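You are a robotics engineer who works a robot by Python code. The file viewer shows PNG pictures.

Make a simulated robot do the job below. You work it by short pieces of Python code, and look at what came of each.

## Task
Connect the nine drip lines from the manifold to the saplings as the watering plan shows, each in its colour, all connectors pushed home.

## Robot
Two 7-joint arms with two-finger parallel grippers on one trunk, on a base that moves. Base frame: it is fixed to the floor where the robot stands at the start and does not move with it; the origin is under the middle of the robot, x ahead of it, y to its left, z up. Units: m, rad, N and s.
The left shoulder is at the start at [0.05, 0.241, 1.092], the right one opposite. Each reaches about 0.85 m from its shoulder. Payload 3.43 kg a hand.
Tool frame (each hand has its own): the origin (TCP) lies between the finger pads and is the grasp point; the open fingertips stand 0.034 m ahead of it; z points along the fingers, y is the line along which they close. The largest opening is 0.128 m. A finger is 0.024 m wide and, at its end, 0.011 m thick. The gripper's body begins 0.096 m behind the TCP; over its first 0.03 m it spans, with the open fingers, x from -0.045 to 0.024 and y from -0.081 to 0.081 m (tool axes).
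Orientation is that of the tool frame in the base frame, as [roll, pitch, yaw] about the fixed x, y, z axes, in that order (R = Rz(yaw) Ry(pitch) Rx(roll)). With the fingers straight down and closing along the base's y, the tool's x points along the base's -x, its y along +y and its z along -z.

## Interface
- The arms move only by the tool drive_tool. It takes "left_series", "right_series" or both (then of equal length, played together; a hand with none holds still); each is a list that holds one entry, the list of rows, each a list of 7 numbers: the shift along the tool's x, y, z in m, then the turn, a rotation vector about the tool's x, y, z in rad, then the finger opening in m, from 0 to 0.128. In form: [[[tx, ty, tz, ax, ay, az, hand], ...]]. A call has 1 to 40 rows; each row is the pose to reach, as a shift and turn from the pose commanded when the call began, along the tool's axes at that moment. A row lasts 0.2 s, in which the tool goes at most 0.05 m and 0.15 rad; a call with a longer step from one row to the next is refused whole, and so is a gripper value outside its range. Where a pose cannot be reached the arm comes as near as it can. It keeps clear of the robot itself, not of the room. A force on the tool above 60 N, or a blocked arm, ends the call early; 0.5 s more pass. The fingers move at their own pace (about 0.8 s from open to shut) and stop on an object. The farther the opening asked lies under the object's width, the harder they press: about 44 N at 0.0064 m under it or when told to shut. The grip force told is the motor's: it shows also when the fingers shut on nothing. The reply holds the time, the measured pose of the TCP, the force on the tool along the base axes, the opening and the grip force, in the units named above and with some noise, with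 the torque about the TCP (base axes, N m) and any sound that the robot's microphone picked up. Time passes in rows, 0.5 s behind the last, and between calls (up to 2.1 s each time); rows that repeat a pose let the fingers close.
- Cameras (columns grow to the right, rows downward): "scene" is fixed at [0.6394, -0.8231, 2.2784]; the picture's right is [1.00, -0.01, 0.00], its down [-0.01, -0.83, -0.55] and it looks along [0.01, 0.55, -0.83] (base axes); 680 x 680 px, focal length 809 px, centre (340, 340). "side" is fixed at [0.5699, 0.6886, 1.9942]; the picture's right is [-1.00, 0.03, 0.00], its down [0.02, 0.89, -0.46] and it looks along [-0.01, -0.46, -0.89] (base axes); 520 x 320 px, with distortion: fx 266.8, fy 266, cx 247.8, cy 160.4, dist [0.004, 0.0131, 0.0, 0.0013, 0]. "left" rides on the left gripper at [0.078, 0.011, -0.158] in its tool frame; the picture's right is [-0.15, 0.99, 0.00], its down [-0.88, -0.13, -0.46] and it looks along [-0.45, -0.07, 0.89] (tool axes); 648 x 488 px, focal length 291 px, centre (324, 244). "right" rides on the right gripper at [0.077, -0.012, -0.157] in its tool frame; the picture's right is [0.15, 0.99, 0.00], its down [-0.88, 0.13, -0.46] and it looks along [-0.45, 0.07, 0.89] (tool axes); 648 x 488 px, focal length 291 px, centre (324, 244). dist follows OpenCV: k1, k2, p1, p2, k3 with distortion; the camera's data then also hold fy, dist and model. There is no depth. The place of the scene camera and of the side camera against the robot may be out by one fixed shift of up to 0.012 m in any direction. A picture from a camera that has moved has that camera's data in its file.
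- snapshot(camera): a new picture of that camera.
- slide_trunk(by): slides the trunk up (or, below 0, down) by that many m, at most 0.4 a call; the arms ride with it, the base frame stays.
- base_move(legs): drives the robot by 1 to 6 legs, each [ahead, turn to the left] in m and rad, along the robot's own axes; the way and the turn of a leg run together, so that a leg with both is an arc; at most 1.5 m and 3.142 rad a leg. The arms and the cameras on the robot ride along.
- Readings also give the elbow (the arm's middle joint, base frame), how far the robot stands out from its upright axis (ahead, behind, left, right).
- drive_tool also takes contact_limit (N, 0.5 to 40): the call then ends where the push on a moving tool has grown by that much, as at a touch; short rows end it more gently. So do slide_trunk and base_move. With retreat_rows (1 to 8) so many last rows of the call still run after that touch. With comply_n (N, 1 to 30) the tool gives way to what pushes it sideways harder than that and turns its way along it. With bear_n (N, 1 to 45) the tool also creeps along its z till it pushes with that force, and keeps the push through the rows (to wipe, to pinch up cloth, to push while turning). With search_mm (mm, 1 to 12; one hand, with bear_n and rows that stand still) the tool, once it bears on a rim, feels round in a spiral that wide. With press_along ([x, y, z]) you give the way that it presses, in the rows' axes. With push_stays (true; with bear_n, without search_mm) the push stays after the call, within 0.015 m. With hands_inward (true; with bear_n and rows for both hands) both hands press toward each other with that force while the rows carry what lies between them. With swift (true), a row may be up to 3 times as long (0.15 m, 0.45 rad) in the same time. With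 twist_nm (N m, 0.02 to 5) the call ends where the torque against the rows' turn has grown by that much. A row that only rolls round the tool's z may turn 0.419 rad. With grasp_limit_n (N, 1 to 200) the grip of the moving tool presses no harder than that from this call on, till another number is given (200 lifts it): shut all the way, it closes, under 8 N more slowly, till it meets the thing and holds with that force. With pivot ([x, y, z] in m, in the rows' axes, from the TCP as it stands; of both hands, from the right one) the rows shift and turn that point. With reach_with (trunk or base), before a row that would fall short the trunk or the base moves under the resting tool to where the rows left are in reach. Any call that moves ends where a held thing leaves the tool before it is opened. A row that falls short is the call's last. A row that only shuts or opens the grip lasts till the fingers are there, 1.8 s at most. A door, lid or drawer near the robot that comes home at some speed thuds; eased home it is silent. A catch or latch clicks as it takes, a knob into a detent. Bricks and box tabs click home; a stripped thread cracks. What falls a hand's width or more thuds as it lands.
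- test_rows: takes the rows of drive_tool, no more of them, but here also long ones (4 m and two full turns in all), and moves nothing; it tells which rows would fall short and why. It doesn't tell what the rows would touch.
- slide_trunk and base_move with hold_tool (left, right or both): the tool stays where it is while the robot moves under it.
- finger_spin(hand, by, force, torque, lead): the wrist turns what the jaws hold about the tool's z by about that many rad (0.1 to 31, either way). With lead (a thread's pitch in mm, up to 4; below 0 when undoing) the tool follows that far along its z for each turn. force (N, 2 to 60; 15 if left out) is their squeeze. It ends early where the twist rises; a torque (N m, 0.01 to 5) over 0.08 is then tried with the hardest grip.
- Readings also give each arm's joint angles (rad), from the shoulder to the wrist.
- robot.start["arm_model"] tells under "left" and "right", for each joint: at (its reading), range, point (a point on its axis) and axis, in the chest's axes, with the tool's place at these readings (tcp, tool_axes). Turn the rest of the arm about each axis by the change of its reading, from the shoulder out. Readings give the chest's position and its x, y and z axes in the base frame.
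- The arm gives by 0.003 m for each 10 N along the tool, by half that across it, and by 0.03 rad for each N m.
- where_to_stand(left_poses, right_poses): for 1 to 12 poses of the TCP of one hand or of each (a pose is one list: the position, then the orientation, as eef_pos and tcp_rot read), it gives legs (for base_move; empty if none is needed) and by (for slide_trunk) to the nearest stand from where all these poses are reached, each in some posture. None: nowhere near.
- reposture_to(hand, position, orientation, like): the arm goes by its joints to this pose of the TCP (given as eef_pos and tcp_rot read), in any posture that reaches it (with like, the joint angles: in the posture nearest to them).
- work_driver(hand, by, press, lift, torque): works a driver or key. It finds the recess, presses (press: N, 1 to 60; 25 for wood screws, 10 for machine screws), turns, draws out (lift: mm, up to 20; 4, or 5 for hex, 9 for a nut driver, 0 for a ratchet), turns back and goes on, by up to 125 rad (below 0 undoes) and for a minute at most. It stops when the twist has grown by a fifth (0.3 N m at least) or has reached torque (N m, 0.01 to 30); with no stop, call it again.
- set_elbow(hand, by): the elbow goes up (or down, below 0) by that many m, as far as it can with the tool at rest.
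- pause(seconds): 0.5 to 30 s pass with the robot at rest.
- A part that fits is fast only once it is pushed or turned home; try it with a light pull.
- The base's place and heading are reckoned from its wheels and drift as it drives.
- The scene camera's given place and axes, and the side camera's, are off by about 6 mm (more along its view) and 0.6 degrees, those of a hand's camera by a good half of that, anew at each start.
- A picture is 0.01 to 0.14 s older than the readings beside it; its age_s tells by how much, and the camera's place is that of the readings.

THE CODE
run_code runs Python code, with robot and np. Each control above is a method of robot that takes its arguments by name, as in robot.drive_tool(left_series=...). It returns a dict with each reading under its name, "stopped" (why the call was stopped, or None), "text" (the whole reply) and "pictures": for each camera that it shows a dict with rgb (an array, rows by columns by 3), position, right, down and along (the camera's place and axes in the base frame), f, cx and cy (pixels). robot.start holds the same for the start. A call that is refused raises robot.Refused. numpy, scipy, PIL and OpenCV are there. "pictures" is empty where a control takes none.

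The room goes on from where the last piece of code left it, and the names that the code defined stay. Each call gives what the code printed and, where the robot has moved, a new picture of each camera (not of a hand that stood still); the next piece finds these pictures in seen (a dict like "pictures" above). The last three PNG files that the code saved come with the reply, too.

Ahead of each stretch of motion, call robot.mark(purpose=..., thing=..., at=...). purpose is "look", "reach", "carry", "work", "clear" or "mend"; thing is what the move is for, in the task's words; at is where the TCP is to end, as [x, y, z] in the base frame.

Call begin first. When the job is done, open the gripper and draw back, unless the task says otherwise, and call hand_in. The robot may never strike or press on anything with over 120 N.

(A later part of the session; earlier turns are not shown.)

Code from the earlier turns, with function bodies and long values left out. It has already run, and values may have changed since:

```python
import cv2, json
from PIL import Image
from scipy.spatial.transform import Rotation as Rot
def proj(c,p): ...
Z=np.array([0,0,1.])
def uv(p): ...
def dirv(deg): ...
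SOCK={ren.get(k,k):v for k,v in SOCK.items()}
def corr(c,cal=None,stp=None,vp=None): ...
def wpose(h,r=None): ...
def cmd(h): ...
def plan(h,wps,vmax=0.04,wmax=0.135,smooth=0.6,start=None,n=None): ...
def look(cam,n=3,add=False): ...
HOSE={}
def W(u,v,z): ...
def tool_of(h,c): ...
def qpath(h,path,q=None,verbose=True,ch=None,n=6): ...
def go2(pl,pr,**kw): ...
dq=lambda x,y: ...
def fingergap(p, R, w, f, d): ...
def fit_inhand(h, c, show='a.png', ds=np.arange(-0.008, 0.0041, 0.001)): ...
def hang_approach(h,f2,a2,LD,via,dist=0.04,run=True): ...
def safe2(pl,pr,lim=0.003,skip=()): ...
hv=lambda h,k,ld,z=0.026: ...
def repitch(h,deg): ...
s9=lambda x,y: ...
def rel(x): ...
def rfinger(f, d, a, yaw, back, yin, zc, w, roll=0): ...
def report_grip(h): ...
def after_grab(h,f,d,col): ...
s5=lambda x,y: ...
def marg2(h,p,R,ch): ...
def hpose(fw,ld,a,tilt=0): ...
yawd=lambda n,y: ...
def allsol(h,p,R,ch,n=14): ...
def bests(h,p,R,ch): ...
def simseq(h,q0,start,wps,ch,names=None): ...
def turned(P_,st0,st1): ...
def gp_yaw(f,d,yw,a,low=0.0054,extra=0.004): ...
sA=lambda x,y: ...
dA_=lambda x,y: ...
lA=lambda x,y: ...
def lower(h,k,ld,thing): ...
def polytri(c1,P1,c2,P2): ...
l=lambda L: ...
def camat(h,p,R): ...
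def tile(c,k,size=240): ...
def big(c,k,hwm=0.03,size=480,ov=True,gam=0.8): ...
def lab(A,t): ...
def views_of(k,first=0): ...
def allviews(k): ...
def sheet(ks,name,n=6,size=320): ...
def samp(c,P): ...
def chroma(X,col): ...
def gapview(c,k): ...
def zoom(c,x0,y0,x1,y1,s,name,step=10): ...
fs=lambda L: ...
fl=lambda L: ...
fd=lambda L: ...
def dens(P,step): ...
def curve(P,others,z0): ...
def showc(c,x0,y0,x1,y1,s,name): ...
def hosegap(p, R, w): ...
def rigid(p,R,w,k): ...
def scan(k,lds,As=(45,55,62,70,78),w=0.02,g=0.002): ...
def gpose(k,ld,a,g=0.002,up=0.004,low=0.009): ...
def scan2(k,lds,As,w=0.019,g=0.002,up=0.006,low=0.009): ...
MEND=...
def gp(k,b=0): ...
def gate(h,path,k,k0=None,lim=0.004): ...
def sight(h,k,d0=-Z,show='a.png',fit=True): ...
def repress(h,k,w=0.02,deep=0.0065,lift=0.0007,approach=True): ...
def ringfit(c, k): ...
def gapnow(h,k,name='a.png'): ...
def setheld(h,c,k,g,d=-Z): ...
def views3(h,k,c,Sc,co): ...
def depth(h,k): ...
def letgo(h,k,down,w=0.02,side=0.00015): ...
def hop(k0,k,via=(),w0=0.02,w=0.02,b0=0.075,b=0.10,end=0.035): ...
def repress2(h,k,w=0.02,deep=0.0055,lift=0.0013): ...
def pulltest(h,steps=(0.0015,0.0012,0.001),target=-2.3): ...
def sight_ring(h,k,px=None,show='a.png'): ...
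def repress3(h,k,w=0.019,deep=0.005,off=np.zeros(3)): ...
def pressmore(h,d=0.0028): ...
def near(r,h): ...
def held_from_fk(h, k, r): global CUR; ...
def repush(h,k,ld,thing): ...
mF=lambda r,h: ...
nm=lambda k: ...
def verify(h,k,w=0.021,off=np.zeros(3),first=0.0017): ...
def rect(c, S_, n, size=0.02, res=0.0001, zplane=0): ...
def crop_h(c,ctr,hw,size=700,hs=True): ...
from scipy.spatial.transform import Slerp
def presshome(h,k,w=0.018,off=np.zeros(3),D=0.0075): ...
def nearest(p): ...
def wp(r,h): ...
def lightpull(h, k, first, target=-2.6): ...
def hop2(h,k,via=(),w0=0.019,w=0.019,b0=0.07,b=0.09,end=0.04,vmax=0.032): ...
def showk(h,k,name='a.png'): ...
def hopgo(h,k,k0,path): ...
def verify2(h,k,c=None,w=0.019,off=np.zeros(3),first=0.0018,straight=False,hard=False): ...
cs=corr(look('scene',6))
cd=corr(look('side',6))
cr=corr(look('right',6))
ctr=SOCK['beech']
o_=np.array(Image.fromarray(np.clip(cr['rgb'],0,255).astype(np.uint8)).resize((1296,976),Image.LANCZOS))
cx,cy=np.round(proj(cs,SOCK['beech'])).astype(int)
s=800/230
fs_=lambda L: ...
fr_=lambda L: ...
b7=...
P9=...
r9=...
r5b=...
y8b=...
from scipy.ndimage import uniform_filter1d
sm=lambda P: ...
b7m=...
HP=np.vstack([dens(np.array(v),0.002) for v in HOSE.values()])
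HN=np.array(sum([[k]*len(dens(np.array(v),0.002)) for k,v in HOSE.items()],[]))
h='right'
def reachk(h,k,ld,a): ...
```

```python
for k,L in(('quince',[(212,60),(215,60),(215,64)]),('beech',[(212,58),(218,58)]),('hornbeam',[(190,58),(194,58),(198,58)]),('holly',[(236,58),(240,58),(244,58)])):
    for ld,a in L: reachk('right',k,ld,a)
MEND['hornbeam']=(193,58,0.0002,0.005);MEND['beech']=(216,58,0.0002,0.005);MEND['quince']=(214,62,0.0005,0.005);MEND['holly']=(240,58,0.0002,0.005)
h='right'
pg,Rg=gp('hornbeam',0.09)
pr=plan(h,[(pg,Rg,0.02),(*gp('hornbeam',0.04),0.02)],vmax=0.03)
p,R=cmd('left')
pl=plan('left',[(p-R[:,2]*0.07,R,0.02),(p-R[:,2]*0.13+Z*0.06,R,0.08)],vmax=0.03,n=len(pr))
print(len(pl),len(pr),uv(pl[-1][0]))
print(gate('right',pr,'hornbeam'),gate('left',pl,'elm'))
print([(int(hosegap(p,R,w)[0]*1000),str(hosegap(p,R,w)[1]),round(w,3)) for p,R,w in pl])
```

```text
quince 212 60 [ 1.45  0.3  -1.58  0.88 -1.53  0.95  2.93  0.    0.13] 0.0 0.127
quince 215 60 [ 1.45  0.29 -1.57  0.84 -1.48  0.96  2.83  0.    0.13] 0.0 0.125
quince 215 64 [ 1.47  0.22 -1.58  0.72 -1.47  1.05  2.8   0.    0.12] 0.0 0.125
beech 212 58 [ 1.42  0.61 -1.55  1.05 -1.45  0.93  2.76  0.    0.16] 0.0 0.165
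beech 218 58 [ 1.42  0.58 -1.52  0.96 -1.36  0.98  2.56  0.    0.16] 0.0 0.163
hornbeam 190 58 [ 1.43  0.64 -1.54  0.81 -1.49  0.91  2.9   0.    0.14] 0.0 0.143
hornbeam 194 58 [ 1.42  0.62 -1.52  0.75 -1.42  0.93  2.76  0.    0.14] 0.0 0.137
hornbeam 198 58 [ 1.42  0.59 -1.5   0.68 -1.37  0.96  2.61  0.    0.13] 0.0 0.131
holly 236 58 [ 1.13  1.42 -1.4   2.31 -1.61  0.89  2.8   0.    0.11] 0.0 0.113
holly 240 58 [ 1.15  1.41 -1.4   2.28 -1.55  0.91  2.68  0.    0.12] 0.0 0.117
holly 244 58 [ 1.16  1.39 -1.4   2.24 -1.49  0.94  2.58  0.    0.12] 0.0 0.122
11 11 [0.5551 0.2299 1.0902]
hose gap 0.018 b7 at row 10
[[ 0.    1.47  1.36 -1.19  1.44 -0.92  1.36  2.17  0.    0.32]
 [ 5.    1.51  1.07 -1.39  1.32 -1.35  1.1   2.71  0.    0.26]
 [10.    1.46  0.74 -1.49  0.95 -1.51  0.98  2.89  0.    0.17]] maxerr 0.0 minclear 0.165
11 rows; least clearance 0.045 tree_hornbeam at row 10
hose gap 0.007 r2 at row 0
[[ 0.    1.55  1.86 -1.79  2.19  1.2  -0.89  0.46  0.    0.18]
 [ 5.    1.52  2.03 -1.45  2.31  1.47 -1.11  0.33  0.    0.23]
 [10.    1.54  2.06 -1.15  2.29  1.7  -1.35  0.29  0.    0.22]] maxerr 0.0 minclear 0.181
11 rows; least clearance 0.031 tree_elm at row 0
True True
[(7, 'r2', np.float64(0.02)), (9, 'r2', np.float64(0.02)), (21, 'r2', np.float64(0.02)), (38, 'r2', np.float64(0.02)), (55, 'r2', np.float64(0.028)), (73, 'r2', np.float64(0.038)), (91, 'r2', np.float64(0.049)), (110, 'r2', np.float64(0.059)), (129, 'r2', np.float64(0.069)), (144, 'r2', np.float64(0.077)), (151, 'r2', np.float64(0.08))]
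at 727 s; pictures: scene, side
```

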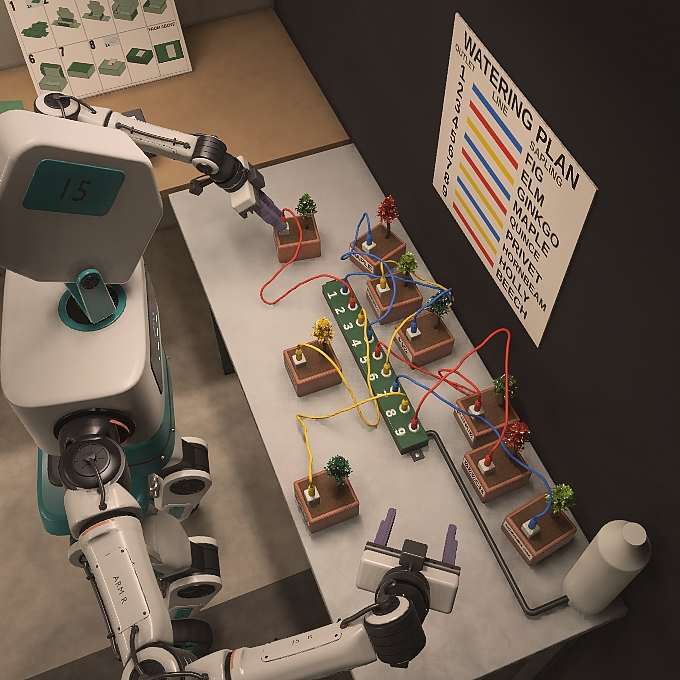

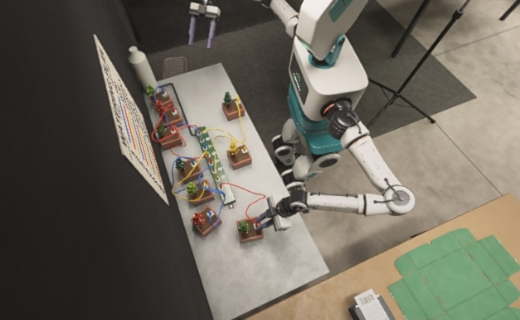

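```python
MEND['hornbeam']=(196,58,0.0002,0.005)
pg,Rg=gp('hornbeam',0.09)
pr=plan(h,[(pg,Rg,0.02),(*gp('hornbeam',0.04),0.02)],vmax=0.028)
p,R=cmd('left')
pl=plan('left',[(p-R[:,2]*0.07,R,0.02),(p-R[:,2]*0.13+Z*0.06,R,0.08)],vmax=0.03,n=len(pr))
print(rigid(*gp('hornbeam'),0.02,'hornbeam'))
if gate('right',pr,'hornbeam') and gate('left',pl,'elm'):
    robot.mark(purpose='reach',thing='drip line connector at the hornbeam',at=gp('hornbeam')[0].tolist())
    go2(pl,pr);c0=showk(h,'hornbeam')
```

```text
(np.float64(0.028970917170544706), 'pot_hornbeam')
hose gap 0.018 b7 at row 11
[[ 0.    1.47  1.36 -1.19  1.44 -0.91  1.36  2.16  0.    0.32]
 [ 5.    1.51  1.1  -1.36  1.32 -1.28  1.13  2.59  0.    0.27]
 [11.    1.46  0.73 -1.49  0.9  -1.45  1.    2.78  0.    0.16]] maxerr 0.0 minclear 0.16
12 rows; least clearance 0.044 tree_hornbeam at row 11
hose gap 0.007 r2 at row 0
[[ 0.    1.55  1.86 -1.79  2.19  1.2  -0.89  0.46  0.    0.18]
 [ 5.    1.51  2.03 -1.48  2.31  1.45 -1.08  0.35  0.    0.23]
 [11.    1.53  2.06 -1.15  2.29  1.7  -1.34  0.29  0.    0.22]] maxerr 0.0 minclear 0.18
12 rows; least clearance 0.030 tree_elm at row 0
left t 730.0 uvz [0.5562 0.228  1.0916] err [ 1.1 -1.9  1.4] F [-0.1  0.   0.4] w 0.0802 q [ 1.78  2.02 -1.31  2.29  1.65 -1.46  0.3 ]
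right t 730.0 uvz [ 0.7734 -0.6365  0.9572] err [-1.1  1.2  2.2] F [0.6 0.1 0.7] w 0.0202 q [ 1.43  0.72 -1.4   0.9  -1.51  1.04  2.77]
[]
mm per tile px 0.108
at 730 s; pictures: scene, right, left, side, a.png
```

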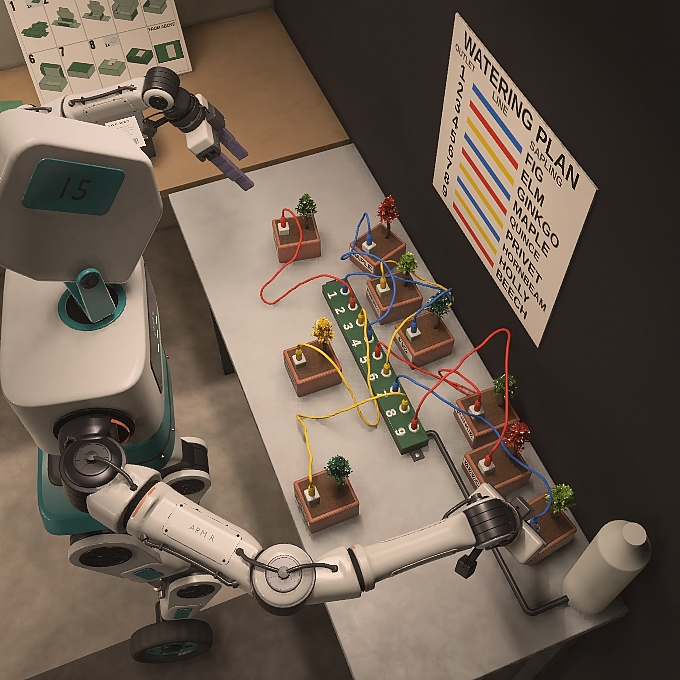

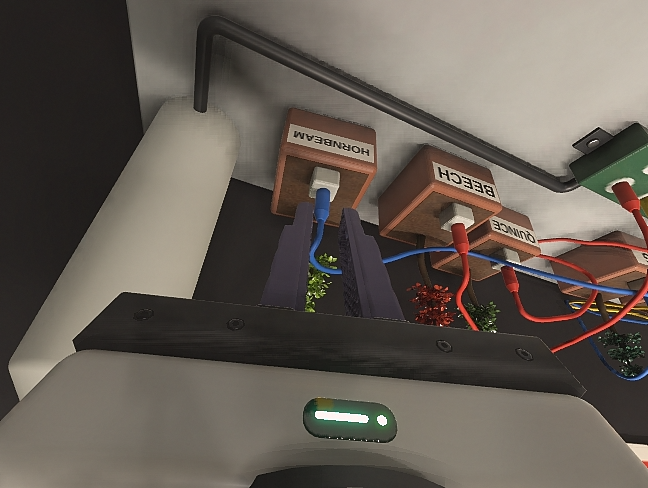

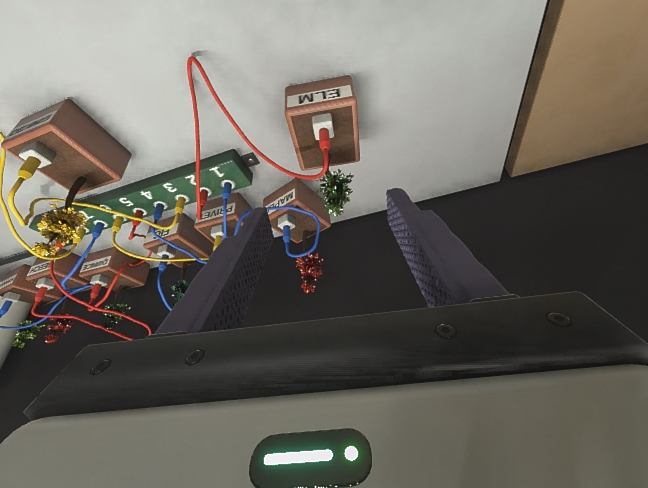

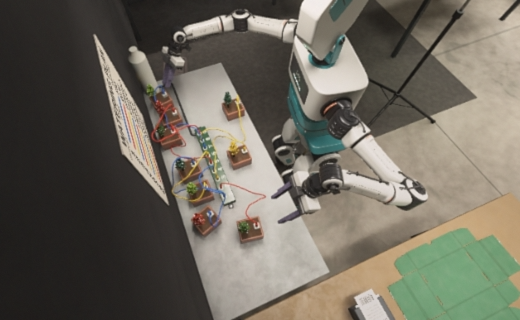

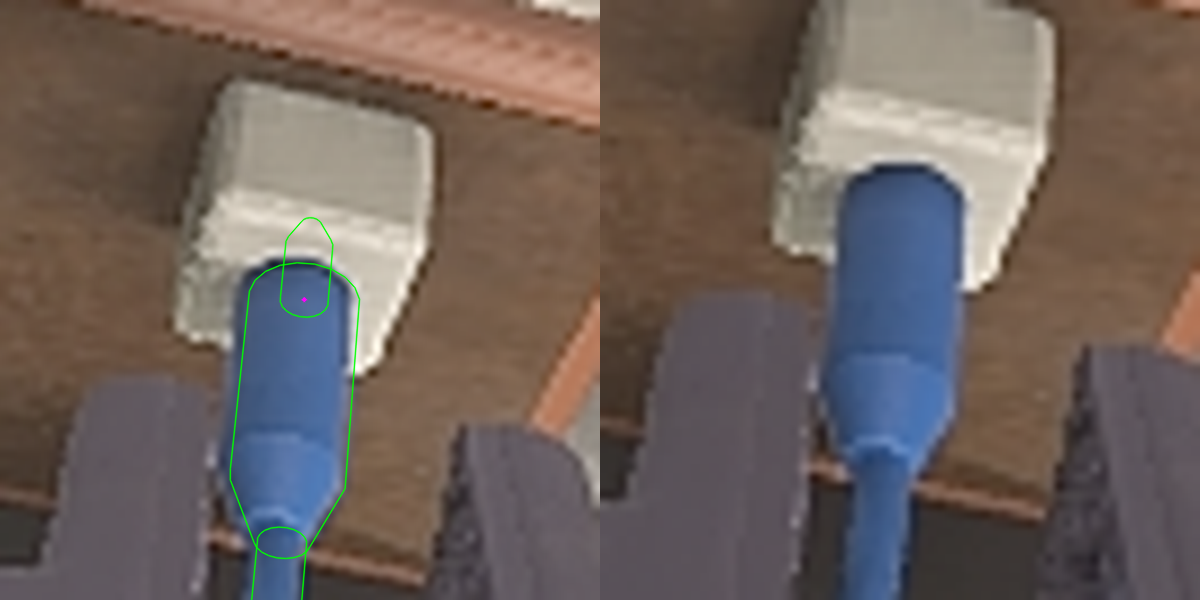

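```python
print((uv(tool_of(h,c0)[0]-wpose(h)[0])*1000).round(1))
off=-c0['right']*0.0012+dirv(196)*0.0008
print(verify2(h,'hornbeam',c0,w=0.02,off=off,first=0.0016))
c2=showk(h,'hornbeam')
Image.fromarray(np.hstack([rect(c,SOCK['hornbeam'],dirv(185),0.025) for c in(c0,c2)])).save('b.png')
```

```text
[-1.2 -1.   0.1]
hose gap 0.007 b7 at row 4
[[ 0.    1.42  0.71 -1.41  0.87 -1.5   1.03  2.76  0.    0.16]
 [ 2.    1.39  0.64 -1.41  0.77 -1.49  0.99  2.71  0.    0.14]
 [ 4.    1.38  0.6  -1.4   0.7  -1.48  0.98  2.68  0.    0.13]] maxerr 0.0 minclear 0.134
5 rows; least clearance 0.029 pot_hornbeam at row 4
right t 732.9 uvz [ 0.7966 -0.6333  0.9207] err [ 2.  -0.1 -0.4] 0.002 F [ 0.9 -0.   0.3] w 0.0112 gf 43.8 q [ 1.37  0.6  -1.39  0.7  -1.49  0.97  2.68] cz 1.1962 []
pulled 1.6 rose 0.1 [ 0.6  0.2 -1.3] []
pulled 2.3 rose 0.2 [-1.7  0.4 -3.7] []
right t 735.4 uvz [ 0.7963 -0.6331  0.9181] err [2.5 0.3 0.5] 0.008 F [-0.4 -0.   0. ] w 0.0202 gf 0.0 q [ 1.37  0.6  -1.39  0.7  -1.49  0.97  2.67] cz 1.1962 []
done
mm per tile px 0.091
at 735 s; pictures: scene, right, side, a.png, b.png
```

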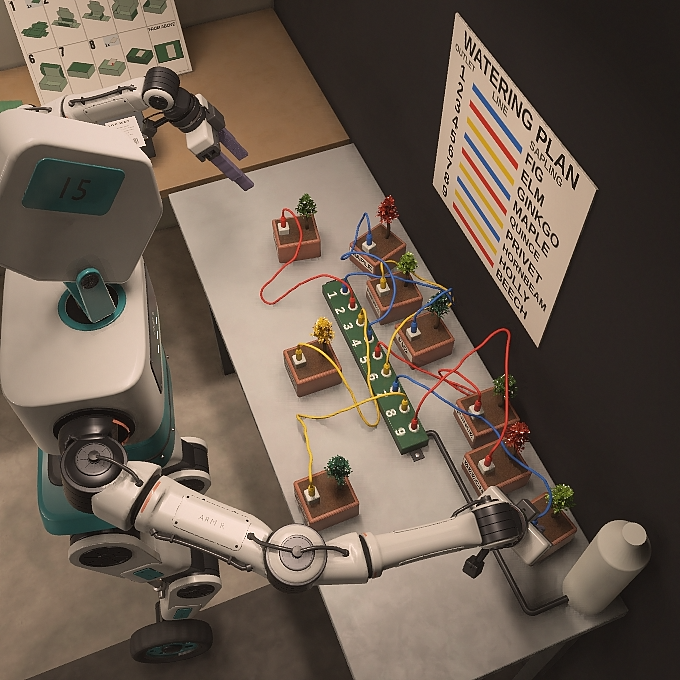

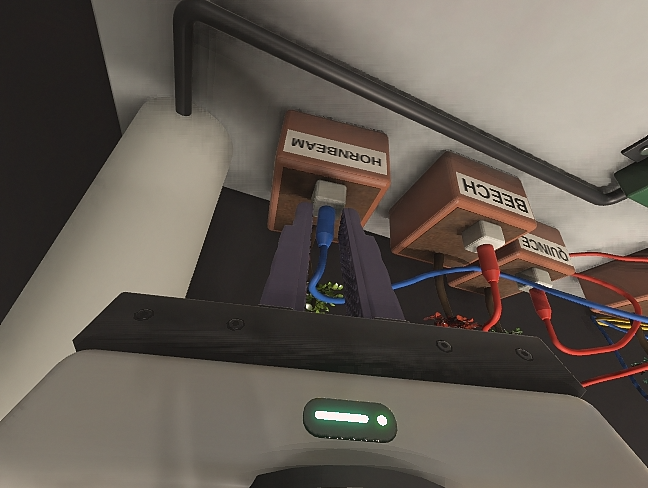

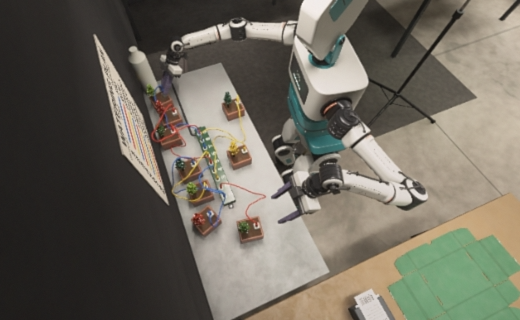

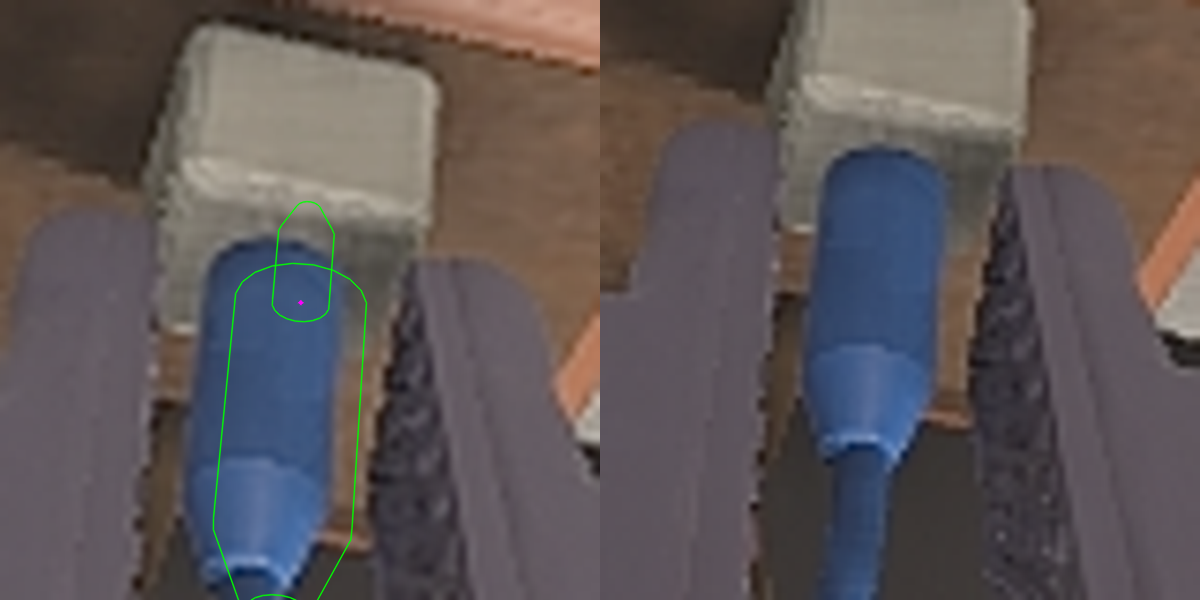

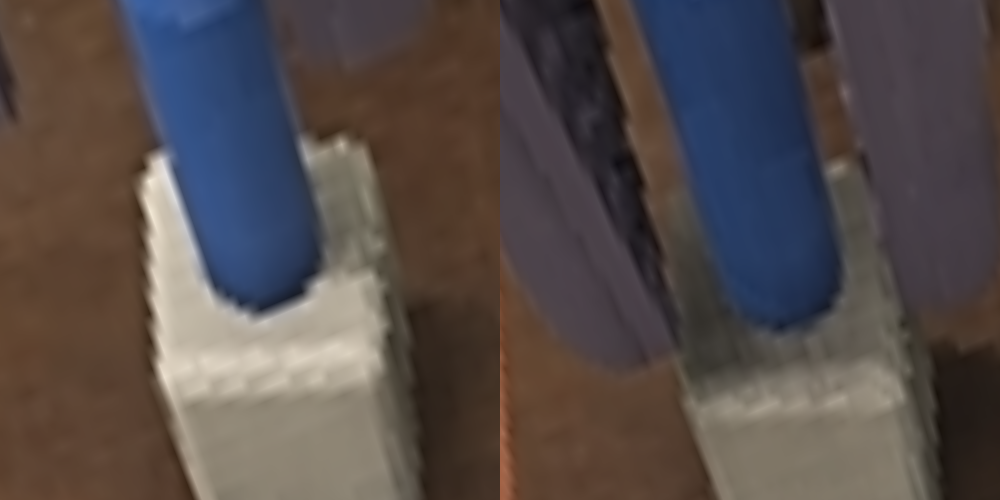

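```python
MEND['beech']=(213,58,0.0002,0.005)
path=hop2(h,'beech',b0=0.06,b=0.075,end=0.04,w=0.02,w0=0.02,vmax=0.034)
print([(int(rigid(p,R,w,'beech')[0]*1000),rigid(p,R,w,'beech')[1]) for p,R,w in path])
if min(rigid(p,R,w,'beech')[0] for p,R,w in path[2:])>0.018: c0=hopgo(h,'beech','hornbeam',path)
```

```text
[(2, 'plug_hornbeam'), (10, 'plug_hornbeam'), (14, 'plug_hornbeam'), (33, 'plug_hornbeam'), (60, 'plug_hornbeam'), (55, 'tree_beech'), (41, 'tree_beech'), (37, 'tree_beech')]
at 735 s; pictures: none, as the robot has not moved
```

```python
path=hop2(h,'beech',b0=0.08,b=0.08,end=0.04,w=0.02,w0=0.02,vmax=0.032)
print([(int(rigid(p,R,w,'beech')[0]*1000),rigid(p,R,w,'beech')[1]) for p,R,w in path])
if min(rigid(p,R,w,'beech')[0] for p,R,w in path[2:])>0.018 and min(hosegap(*x)[0] for x in path)>0.004: c0=hopgo(h,'beech','hornbeam',path)
```

```text
[(2, 'plug_hornbeam'), (12, 'plug_hornbeam'), (24, 'plug_hornbeam'), (31, 'plug_hornbeam'), (47, 'plug_hornbeam'), (69, 'plug_hornbeam'), (54, 'tree_beech'), (41, 'tree_beech'), (37, 'tree_beech')]
[(7, 'b7'), (18, 'b7'), (38, 'b7'), (46, 'b7'), (61, 'b7'), (49, 'r9'), (33, 'r9'), (14, 'r9'), (6, 'r9')]
hose gap 0.007 r9 at row 8
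[[ 0.    1.38  0.64 -1.4   0.77 -1.5   0.99  2.71  0.    0.14]
 [ 4.    1.47  0.8  -1.42  1.16 -1.5   1.08  2.83  0.    0.2 ]
 [ 8.    1.42  0.68 -1.44  1.15 -1.5   1.03  2.77  0.    0.19]] maxerr 0.0 minclear 0.141
9 rows; least clearance 0.035 tree_hornbeam at row 0
right t 737.6 uvz [ 0.7638 -0.5076  0.9521] err [ 1.5  2.8 -2.9] 0.007 F [-0.5 -0.5 -0.4] w 0.0202 gf 0.1 q [ 1.41  0.68 -1.44  1.15 -1.52  1.02  2.78] cz 1.1986 []
mm per tile px 0.105
at 738 s; pictures: scene, right, side, a.png
```

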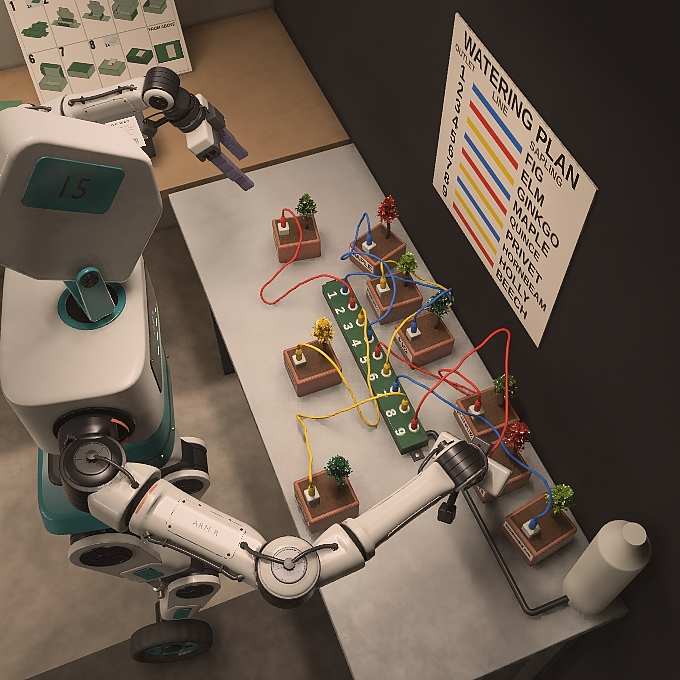

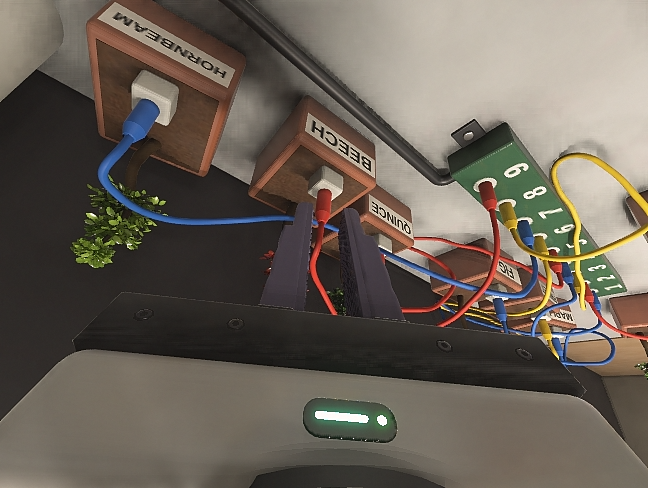

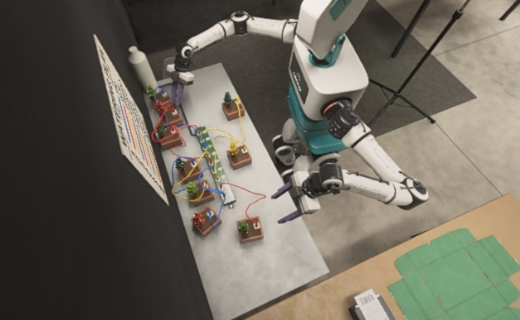

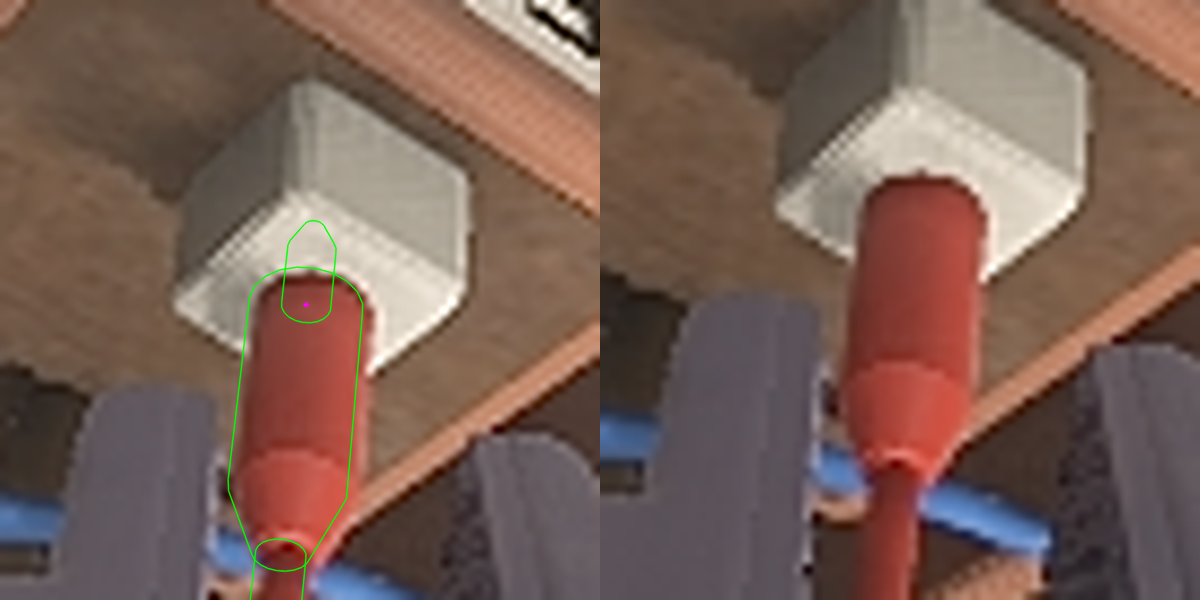

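```python
off=c0['right']*0.0007
print(verify2(h,'beech',c0,w=0.02,off=off,first=0.0018))
c2=showk(h,'beech')
Image.fromarray(np.hstack([rect(c,SOCK['beech'],dirv(175),0.025) for c in(c0,c2)])).save('b.png')
```

```text
hose gap 0.003 r9 at row 0
[[ 0.    1.41  0.67 -1.44  1.15 -1.52  1.01  2.78  0.    0.18]
 [ 2.    1.38  0.63 -1.44  1.08 -1.51  0.99  2.75  0.    0.17]
 [ 4.    1.37  0.6  -1.44  1.04 -1.51  0.97  2.73  0.    0.16]] maxerr 0.0 minclear 0.163
5 rows; least clearance 0.029 pot_beech at row 4
right t 740.2 uvz [ 0.7807 -0.5014  0.9209] err [ 1.  -3.  -0.1] 0.006 F [-0.8  2.7  0. ] w 0.0117 gf 44.1 q [ 1.36  0.59 -1.43  1.01 -1.5   0.98  2.71] cz 1.1986 []
pulled 1.8 rose -0.4 [-1.   1.5 -2.8] []
right t 742.1 uvz [ 0.7817 -0.5026  0.9176] err [ 2.9 -4.   0.1] 0.009 F [ 0.8 -0.2 -0.1] w 0.0193 gf 0.1 q [ 1.35  0.6  -1.43  1.02 -1.5   0.97  2.71] cz 1.1986 []
done
mm per tile px 0.092
at 742 s; pictures: scene, right, side, a.png, b.png
```

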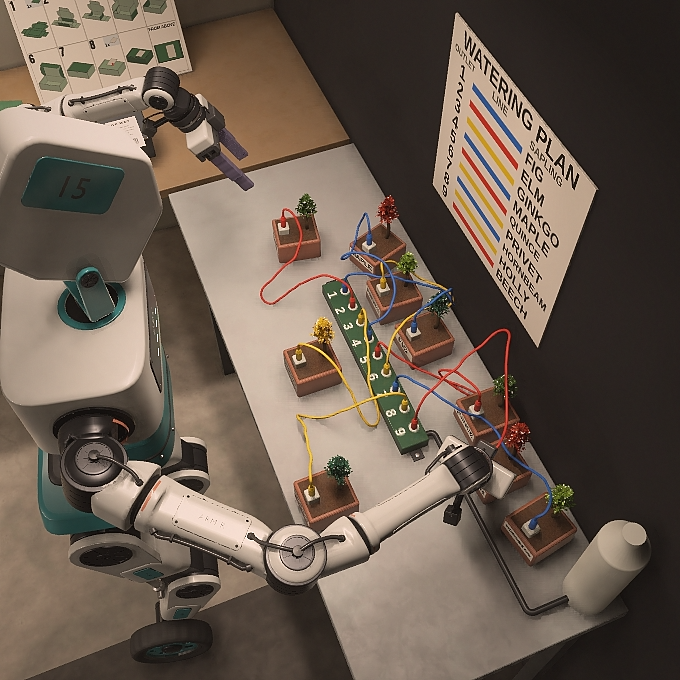

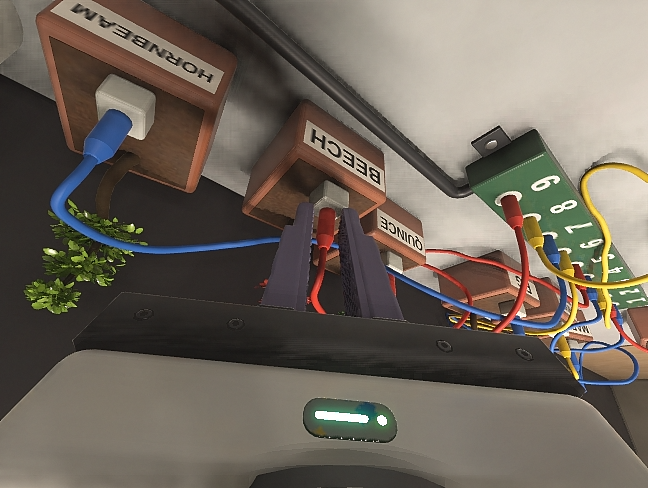

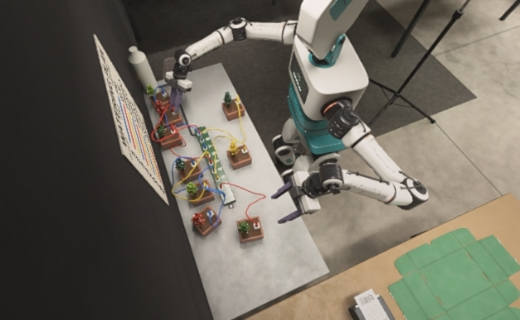

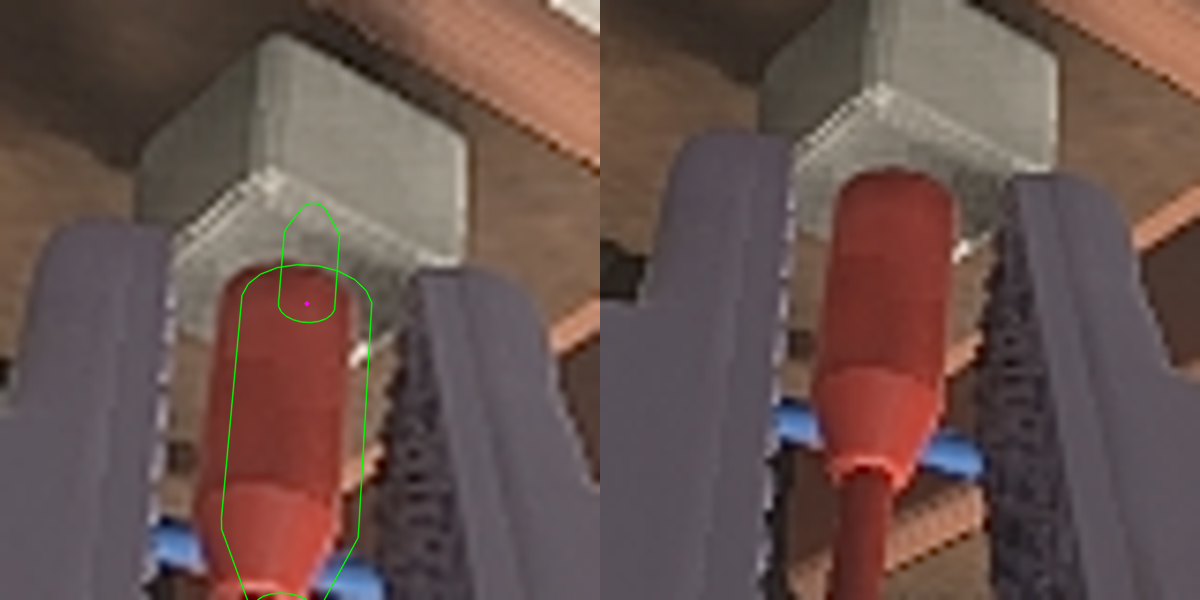

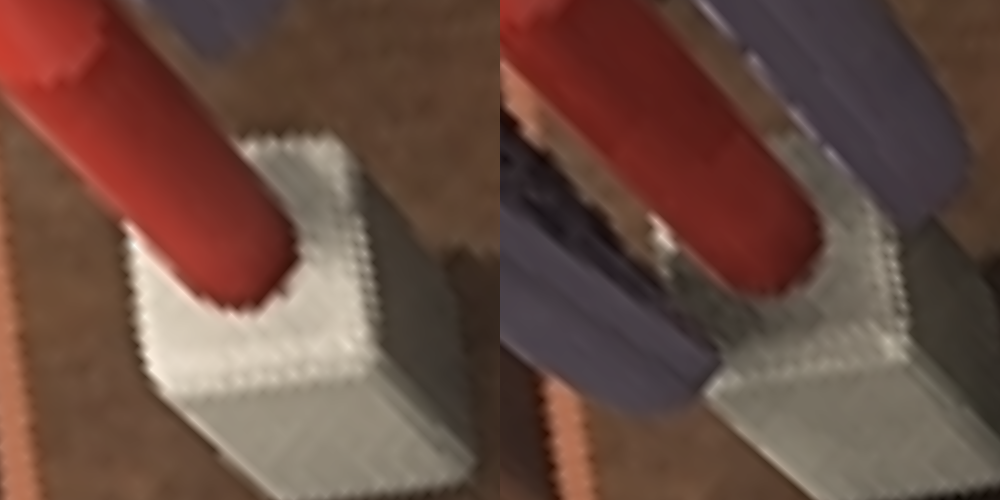

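```python
Pb=fs_([(82,115),(88,100),(100,96),(130,108),(170,130),(210,152),(250,180),(290,205),(330,226),(375,237),(410,260),(440,300),(458,345),(485,380),(520,405),(560,428),(595,455),(618,490),(623,525),(612,560),(590,578),(568,590),(562,600)])
Qb=np.array([(527,240),(534,262),(533,282),(522,293),(507,297),(480,292),(450,283),(420,270),(385,253),(338,231),(317,223),(290,218),(250,219),(215,222),(175,221),(145,214),(115,197),(103,180),(106,165),(125,143)],float)
b7=curve(Pb,[(c0,Qb),(cr,fr_([(748,335),(747,365),(738,385),(720,391),(700,386),(660,366),(620,338),(590,314),(560,294),(530,280),(500,272),(450,266),(400,264),(370,256),(356,238),(360,218),(374,200),(380,175)]))],0.865)
print(np.array([uv(p) for p in b7[::2]]).round(3).tolist())
o_=np.array(Image.fromarray(np.clip(c0['rgb'],0,255).astype(np.uint8)).resize((1296,976),Image.LANCZOS))
for x in proj(c0,HP[((HP-c0['position'])@c0['along'])>0.05])[::3]*2+0.5: cv2.circle(o_,(int(x[0]),int(x[1])),1,(0,255,0),-1)
for x in proj(c0,b7)*2+0.5: cv2.circle(o_,(int(x[0]),int(x[1])),2,(255,0,255),-1)
Image.fromarray(o_).save('c.png')
```

```text
[[0.715, -0.251, 0.864], [0.717, -0.265, 0.904], [0.721, -0.287, 0.926], [0.727, -0.305, 0.936], [0.734, -0.32, 0.94], [0.743, -0.331, 0.938], [0.753, -0.342, 0.934], [0.761, -0.354, 0.93], [0.771, -0.364, 0.924], [0.782, -0.373, 0.916], [0.794, -0.381, 0.906], [0.808, -0.387, 0.896], [0.825, -0.39, 0.882], [0.838, -0.398, 0.872], [0.848, -0.408, 0.864], [0.85, -0.424, 0.864], [0.85, -0.44, 0.866], [0.845, -0.459, 0.874], [0.842, -0.478, 0.882], [0.842, -0.495, 0.888], [0.845, -0.511, 0.896], [0.849, -0.525, 0.902], [0.855, -0.538, 0.906], [0.859, -0.553, 0.914], [0.862, -0.567, 0.92], [0.859, -0.584, 0.93], [0.854, -0.6, 0.936], [0.847, -0.613, 0.936], [0.835, -0.624, 0.938], [0.822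, -0.629, 0.936], [0.812, -0.627, 0.924]]
at 742 s; pictures: c.png
```

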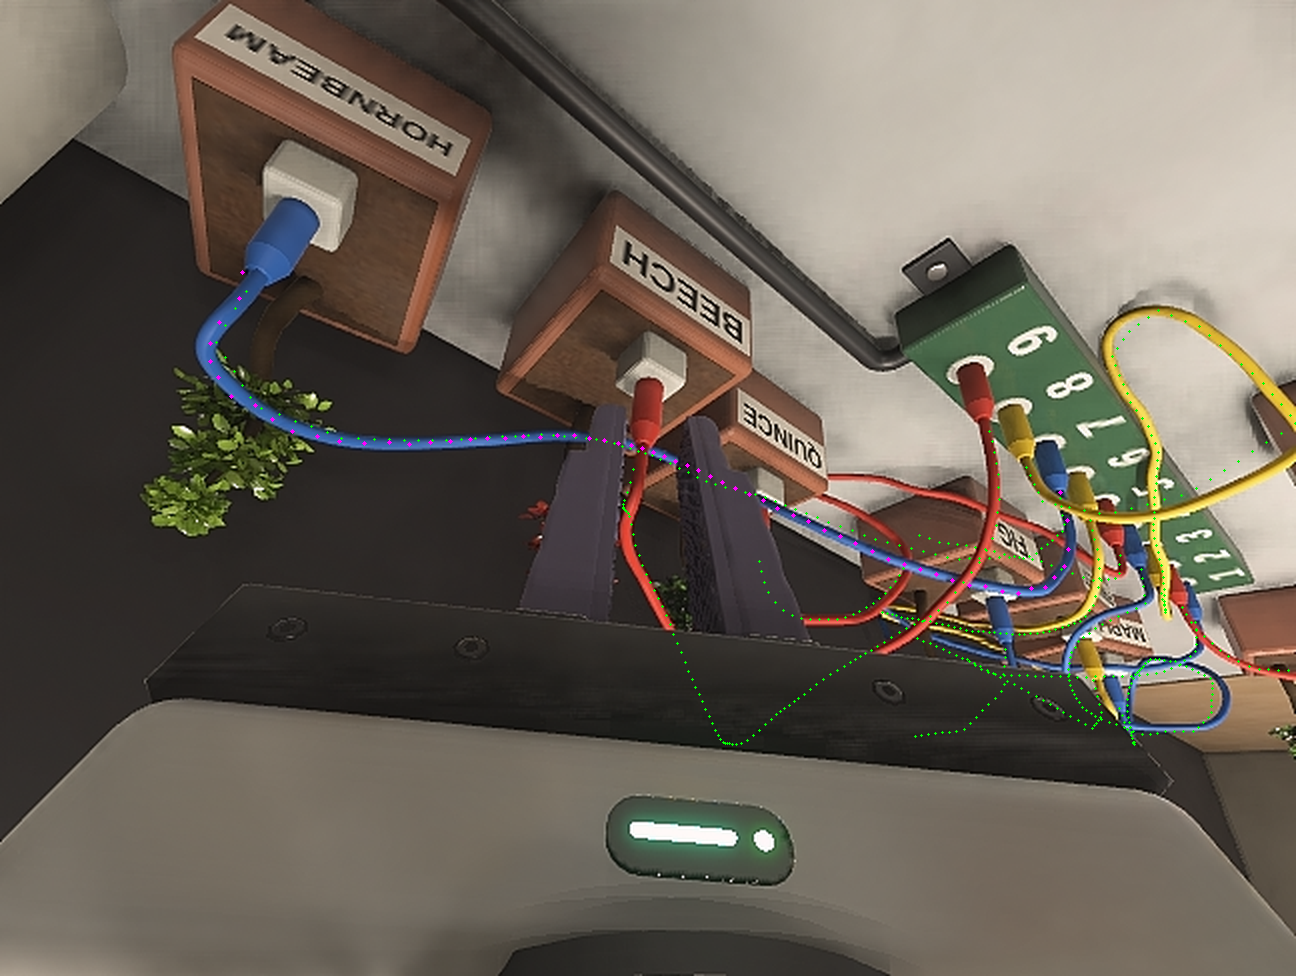

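```python
HOSE['b7']=list(sm(b7))
HP=np.vstack([dens(np.array(v),0.002) for v in HOSE.values()]);HN=np.array(sum([[k]*len(dens(np.array(v),0.002)) for k,v in HOSE.items()],[]))
scan2('quince',[212,216,220],[60,64,68,72],g=0.0005,up=0.007,w=0.018)
MEND['quince']=(216,64,0.0005,0.007)
path=hop2(h,'quince',b0=0.08,b=0.09,end=0.045,w=0.019,w0=0.02,vmax=0.032)
print([(int(rigid(p,R,w,'quince')[0]*1000),rigid(p,R,w,'quince')[1]) for p,R,w in path])
print([(int(hosegap(p,R,w)[0]*1000),str(hosegap(p,R,w)[1])) for p,R,w in path])
if min(rigid(p,R,w,'quince')[0] for p,R,w in path[2:])>0.015 and min(hosegap(*x)[0] for x in path[1:])>0.004: c0=hopgo(h,'quince','beech',path)
```

```text
quince 212  | 60:   4 b7  18 tree_quin | 64:   4 b7  19 tree_quin | 68:   3 b7  19 tree_quin | 72:   3 b7  19 tree_quin
quince 216  | 60:   5 b7  17 tree_quin | 64:   4 b7  17 tree_beec | 68:   4 b7  15 tree_beec | 72:   4 b7  15 tree_beec
quince 220  | 60:   5 b7  12 tree_beec | 64:   5 b7  11 tree_beec | 68:   5 b7  10 tree_beec | 72:   4 b7  11 tree_beec
[(2, 'plug_beech'), (10, 'plug_beech'), (20, 'plug_beech'), (19, 'plug_beech'), (22, 'plug_beech'), (41, 'plug_beech'), (50, 'tree_quince'), (36, 'tree_quince'), (32, 'tree_quince')]
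[(6, 'r9'), (6, 'r9'), (26, 'r9'), (27, 'r9'), (32, 'r9'), (47, 'r9'), (39, 'b7'), (20, 'r5b'), (14, 'r5b')]
[(6, 'r9'), (6, 'r9'), (26, 'r9'), (27, 'r9'), (32, 'r9'), (47, 'r9'), (39, 'b7'), (20, 'r5b'), (14, 'r5b')]
hose gap 0.006 r9 at row 1
[[ 0.    1.37  0.63 -1.44  1.08 -1.51  0.99  2.75  0.    0.17]
 [ 4.    1.52  0.59 -1.46  1.16 -1.52  1.14  2.89  0.    0.2 ]
 [ 8.    1.5   0.32 -1.5   0.89 -1.53  1.13  2.85  0.    0.16]] maxerr 0.0 minclear 0.156
9 rows; least clearance 0.032 tree_quince at row 8
right t 744.3 uvz [ 0.803  -0.3993  0.9676] err [ 0.4 -2.5  3.2] 0.001 F [ 0.6 -0.   0.4] w 0.0193 gf 0.1 q [ 1.49  0.32 -1.46  0.88 -1.55  1.15  2.84] cz 1.1986 []
mm per tile px 0.111
at 744 s; pictures: scene, right, side, a.png
```

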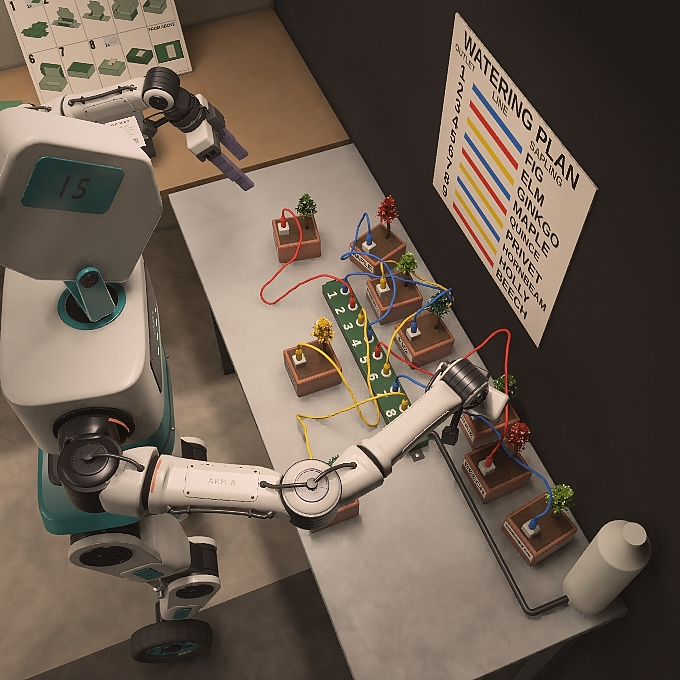

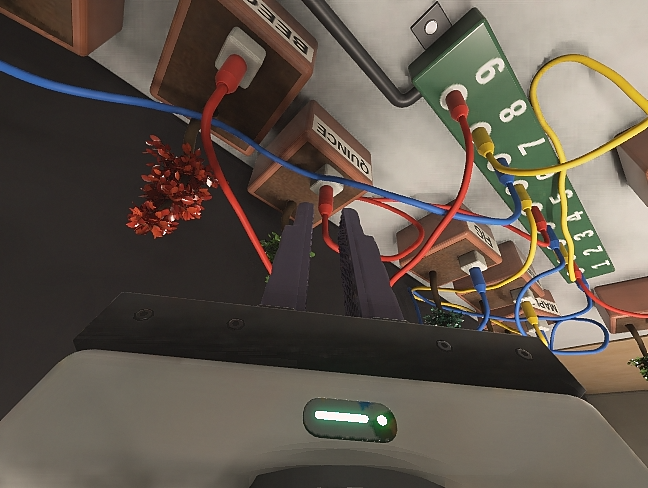

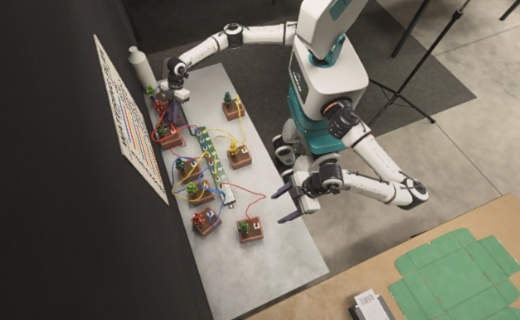

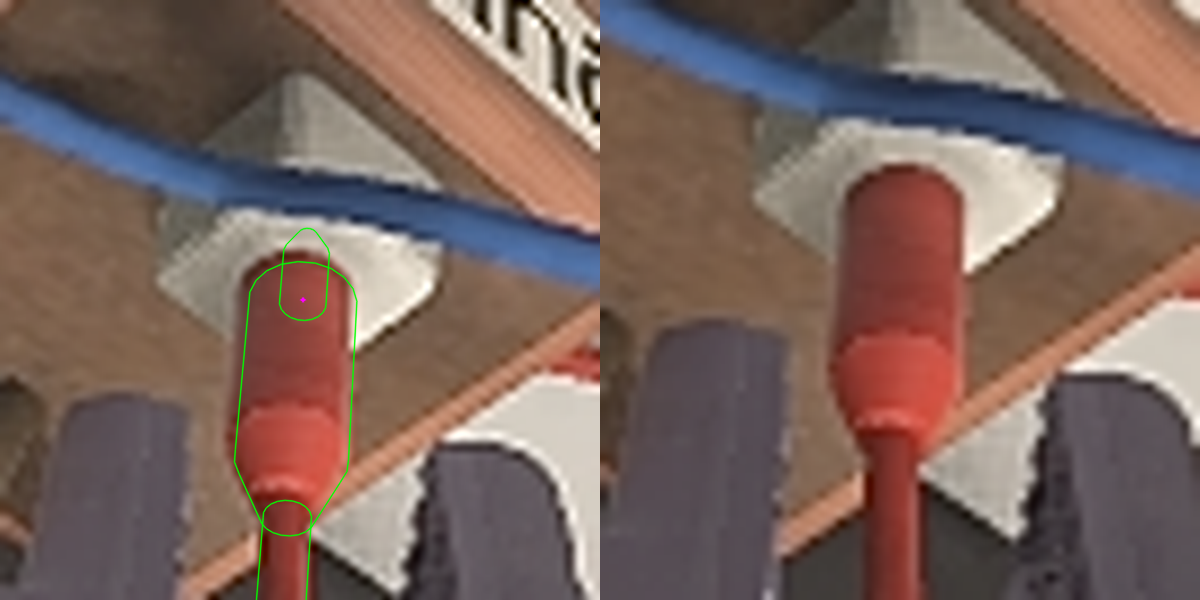

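```python
off=-c0['right']*0.0009+dirv(216)*0.001
print(verify2(h,'quince',c0,w=0.019,off=off,first=0.0017,hard=True))
c2=showk(h,'quince')
Image.fromarray(np.hstack([rect(c,SOCK['quince'],dirv(216),0.025) for c in(c0,c2)])).save('b.png')
```

```text
hose gap 0.004 b7 at row 5
[[ 0.    1.49  0.32 -1.47  0.88 -1.55  1.14  2.85  0.    0.15]
 [ 2.    1.46  0.27 -1.47  0.81 -1.55  1.11  2.81  0.    0.14]
 [ 5.    1.43  0.22 -1.48  0.71 -1.55  1.08  2.77  0.    0.13]] maxerr 0.0 minclear 0.125
6 rows; least clearance 0.017 tree_beech at row 5
right t 747.3 uvz [ 0.8192 -0.3877  0.9212] err [ 0.8 -1.3 -2.8] 0.003 F [-1.3  0.9  0.3] w 0.0113 gf 44.0 q [ 1.42  0.2  -1.46  0.68 -1.55  1.08  2.74] cz 1.1986 []
pulled 1.7 rose 0.1 [-0.4 -0.1 -1.8] []
right t 749.2 uvz [ 0.8186 -0.3878  0.9207] err [ 1.8 -0.3  4.7] 0.014 F [-2.9 -0.4 10.7] w 0.0113 gf 44.2 q [ 1.42  0.21 -1.46  0.7  -1.55  1.07  2.74] cz 1.1986 []
press [-2.2  0.8 10.3] sank 0.5
right t 750.0 uvz [ 0.8177 -0.3882  0.9218] err [ 0.9 -0.7  8.6] 0.015 F [-3.9 -0.1 15.2] w 0.0113 gf 44.3 q [ 1.42  0.21 -1.46  0.69 -1.55  1.07  2.74] cz 1.1996 []
[-4.5  0.6 14.7] sank -1.1
right t 751.2 uvz [ 0.8157 -0.3904  0.9152] err [-0.4 -3.1 -2.5] 0.006 F [-1.3 -1.5 -0.3] w 0.0193 gf 0.7 q [ 1.41  0.22 -1.47  0.7  -1.56  1.07  2.76] cz 1.1986 []
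done
mm per tile px 0.092
at 751 s; pictures: scene, right, side, a.png, b.png
```

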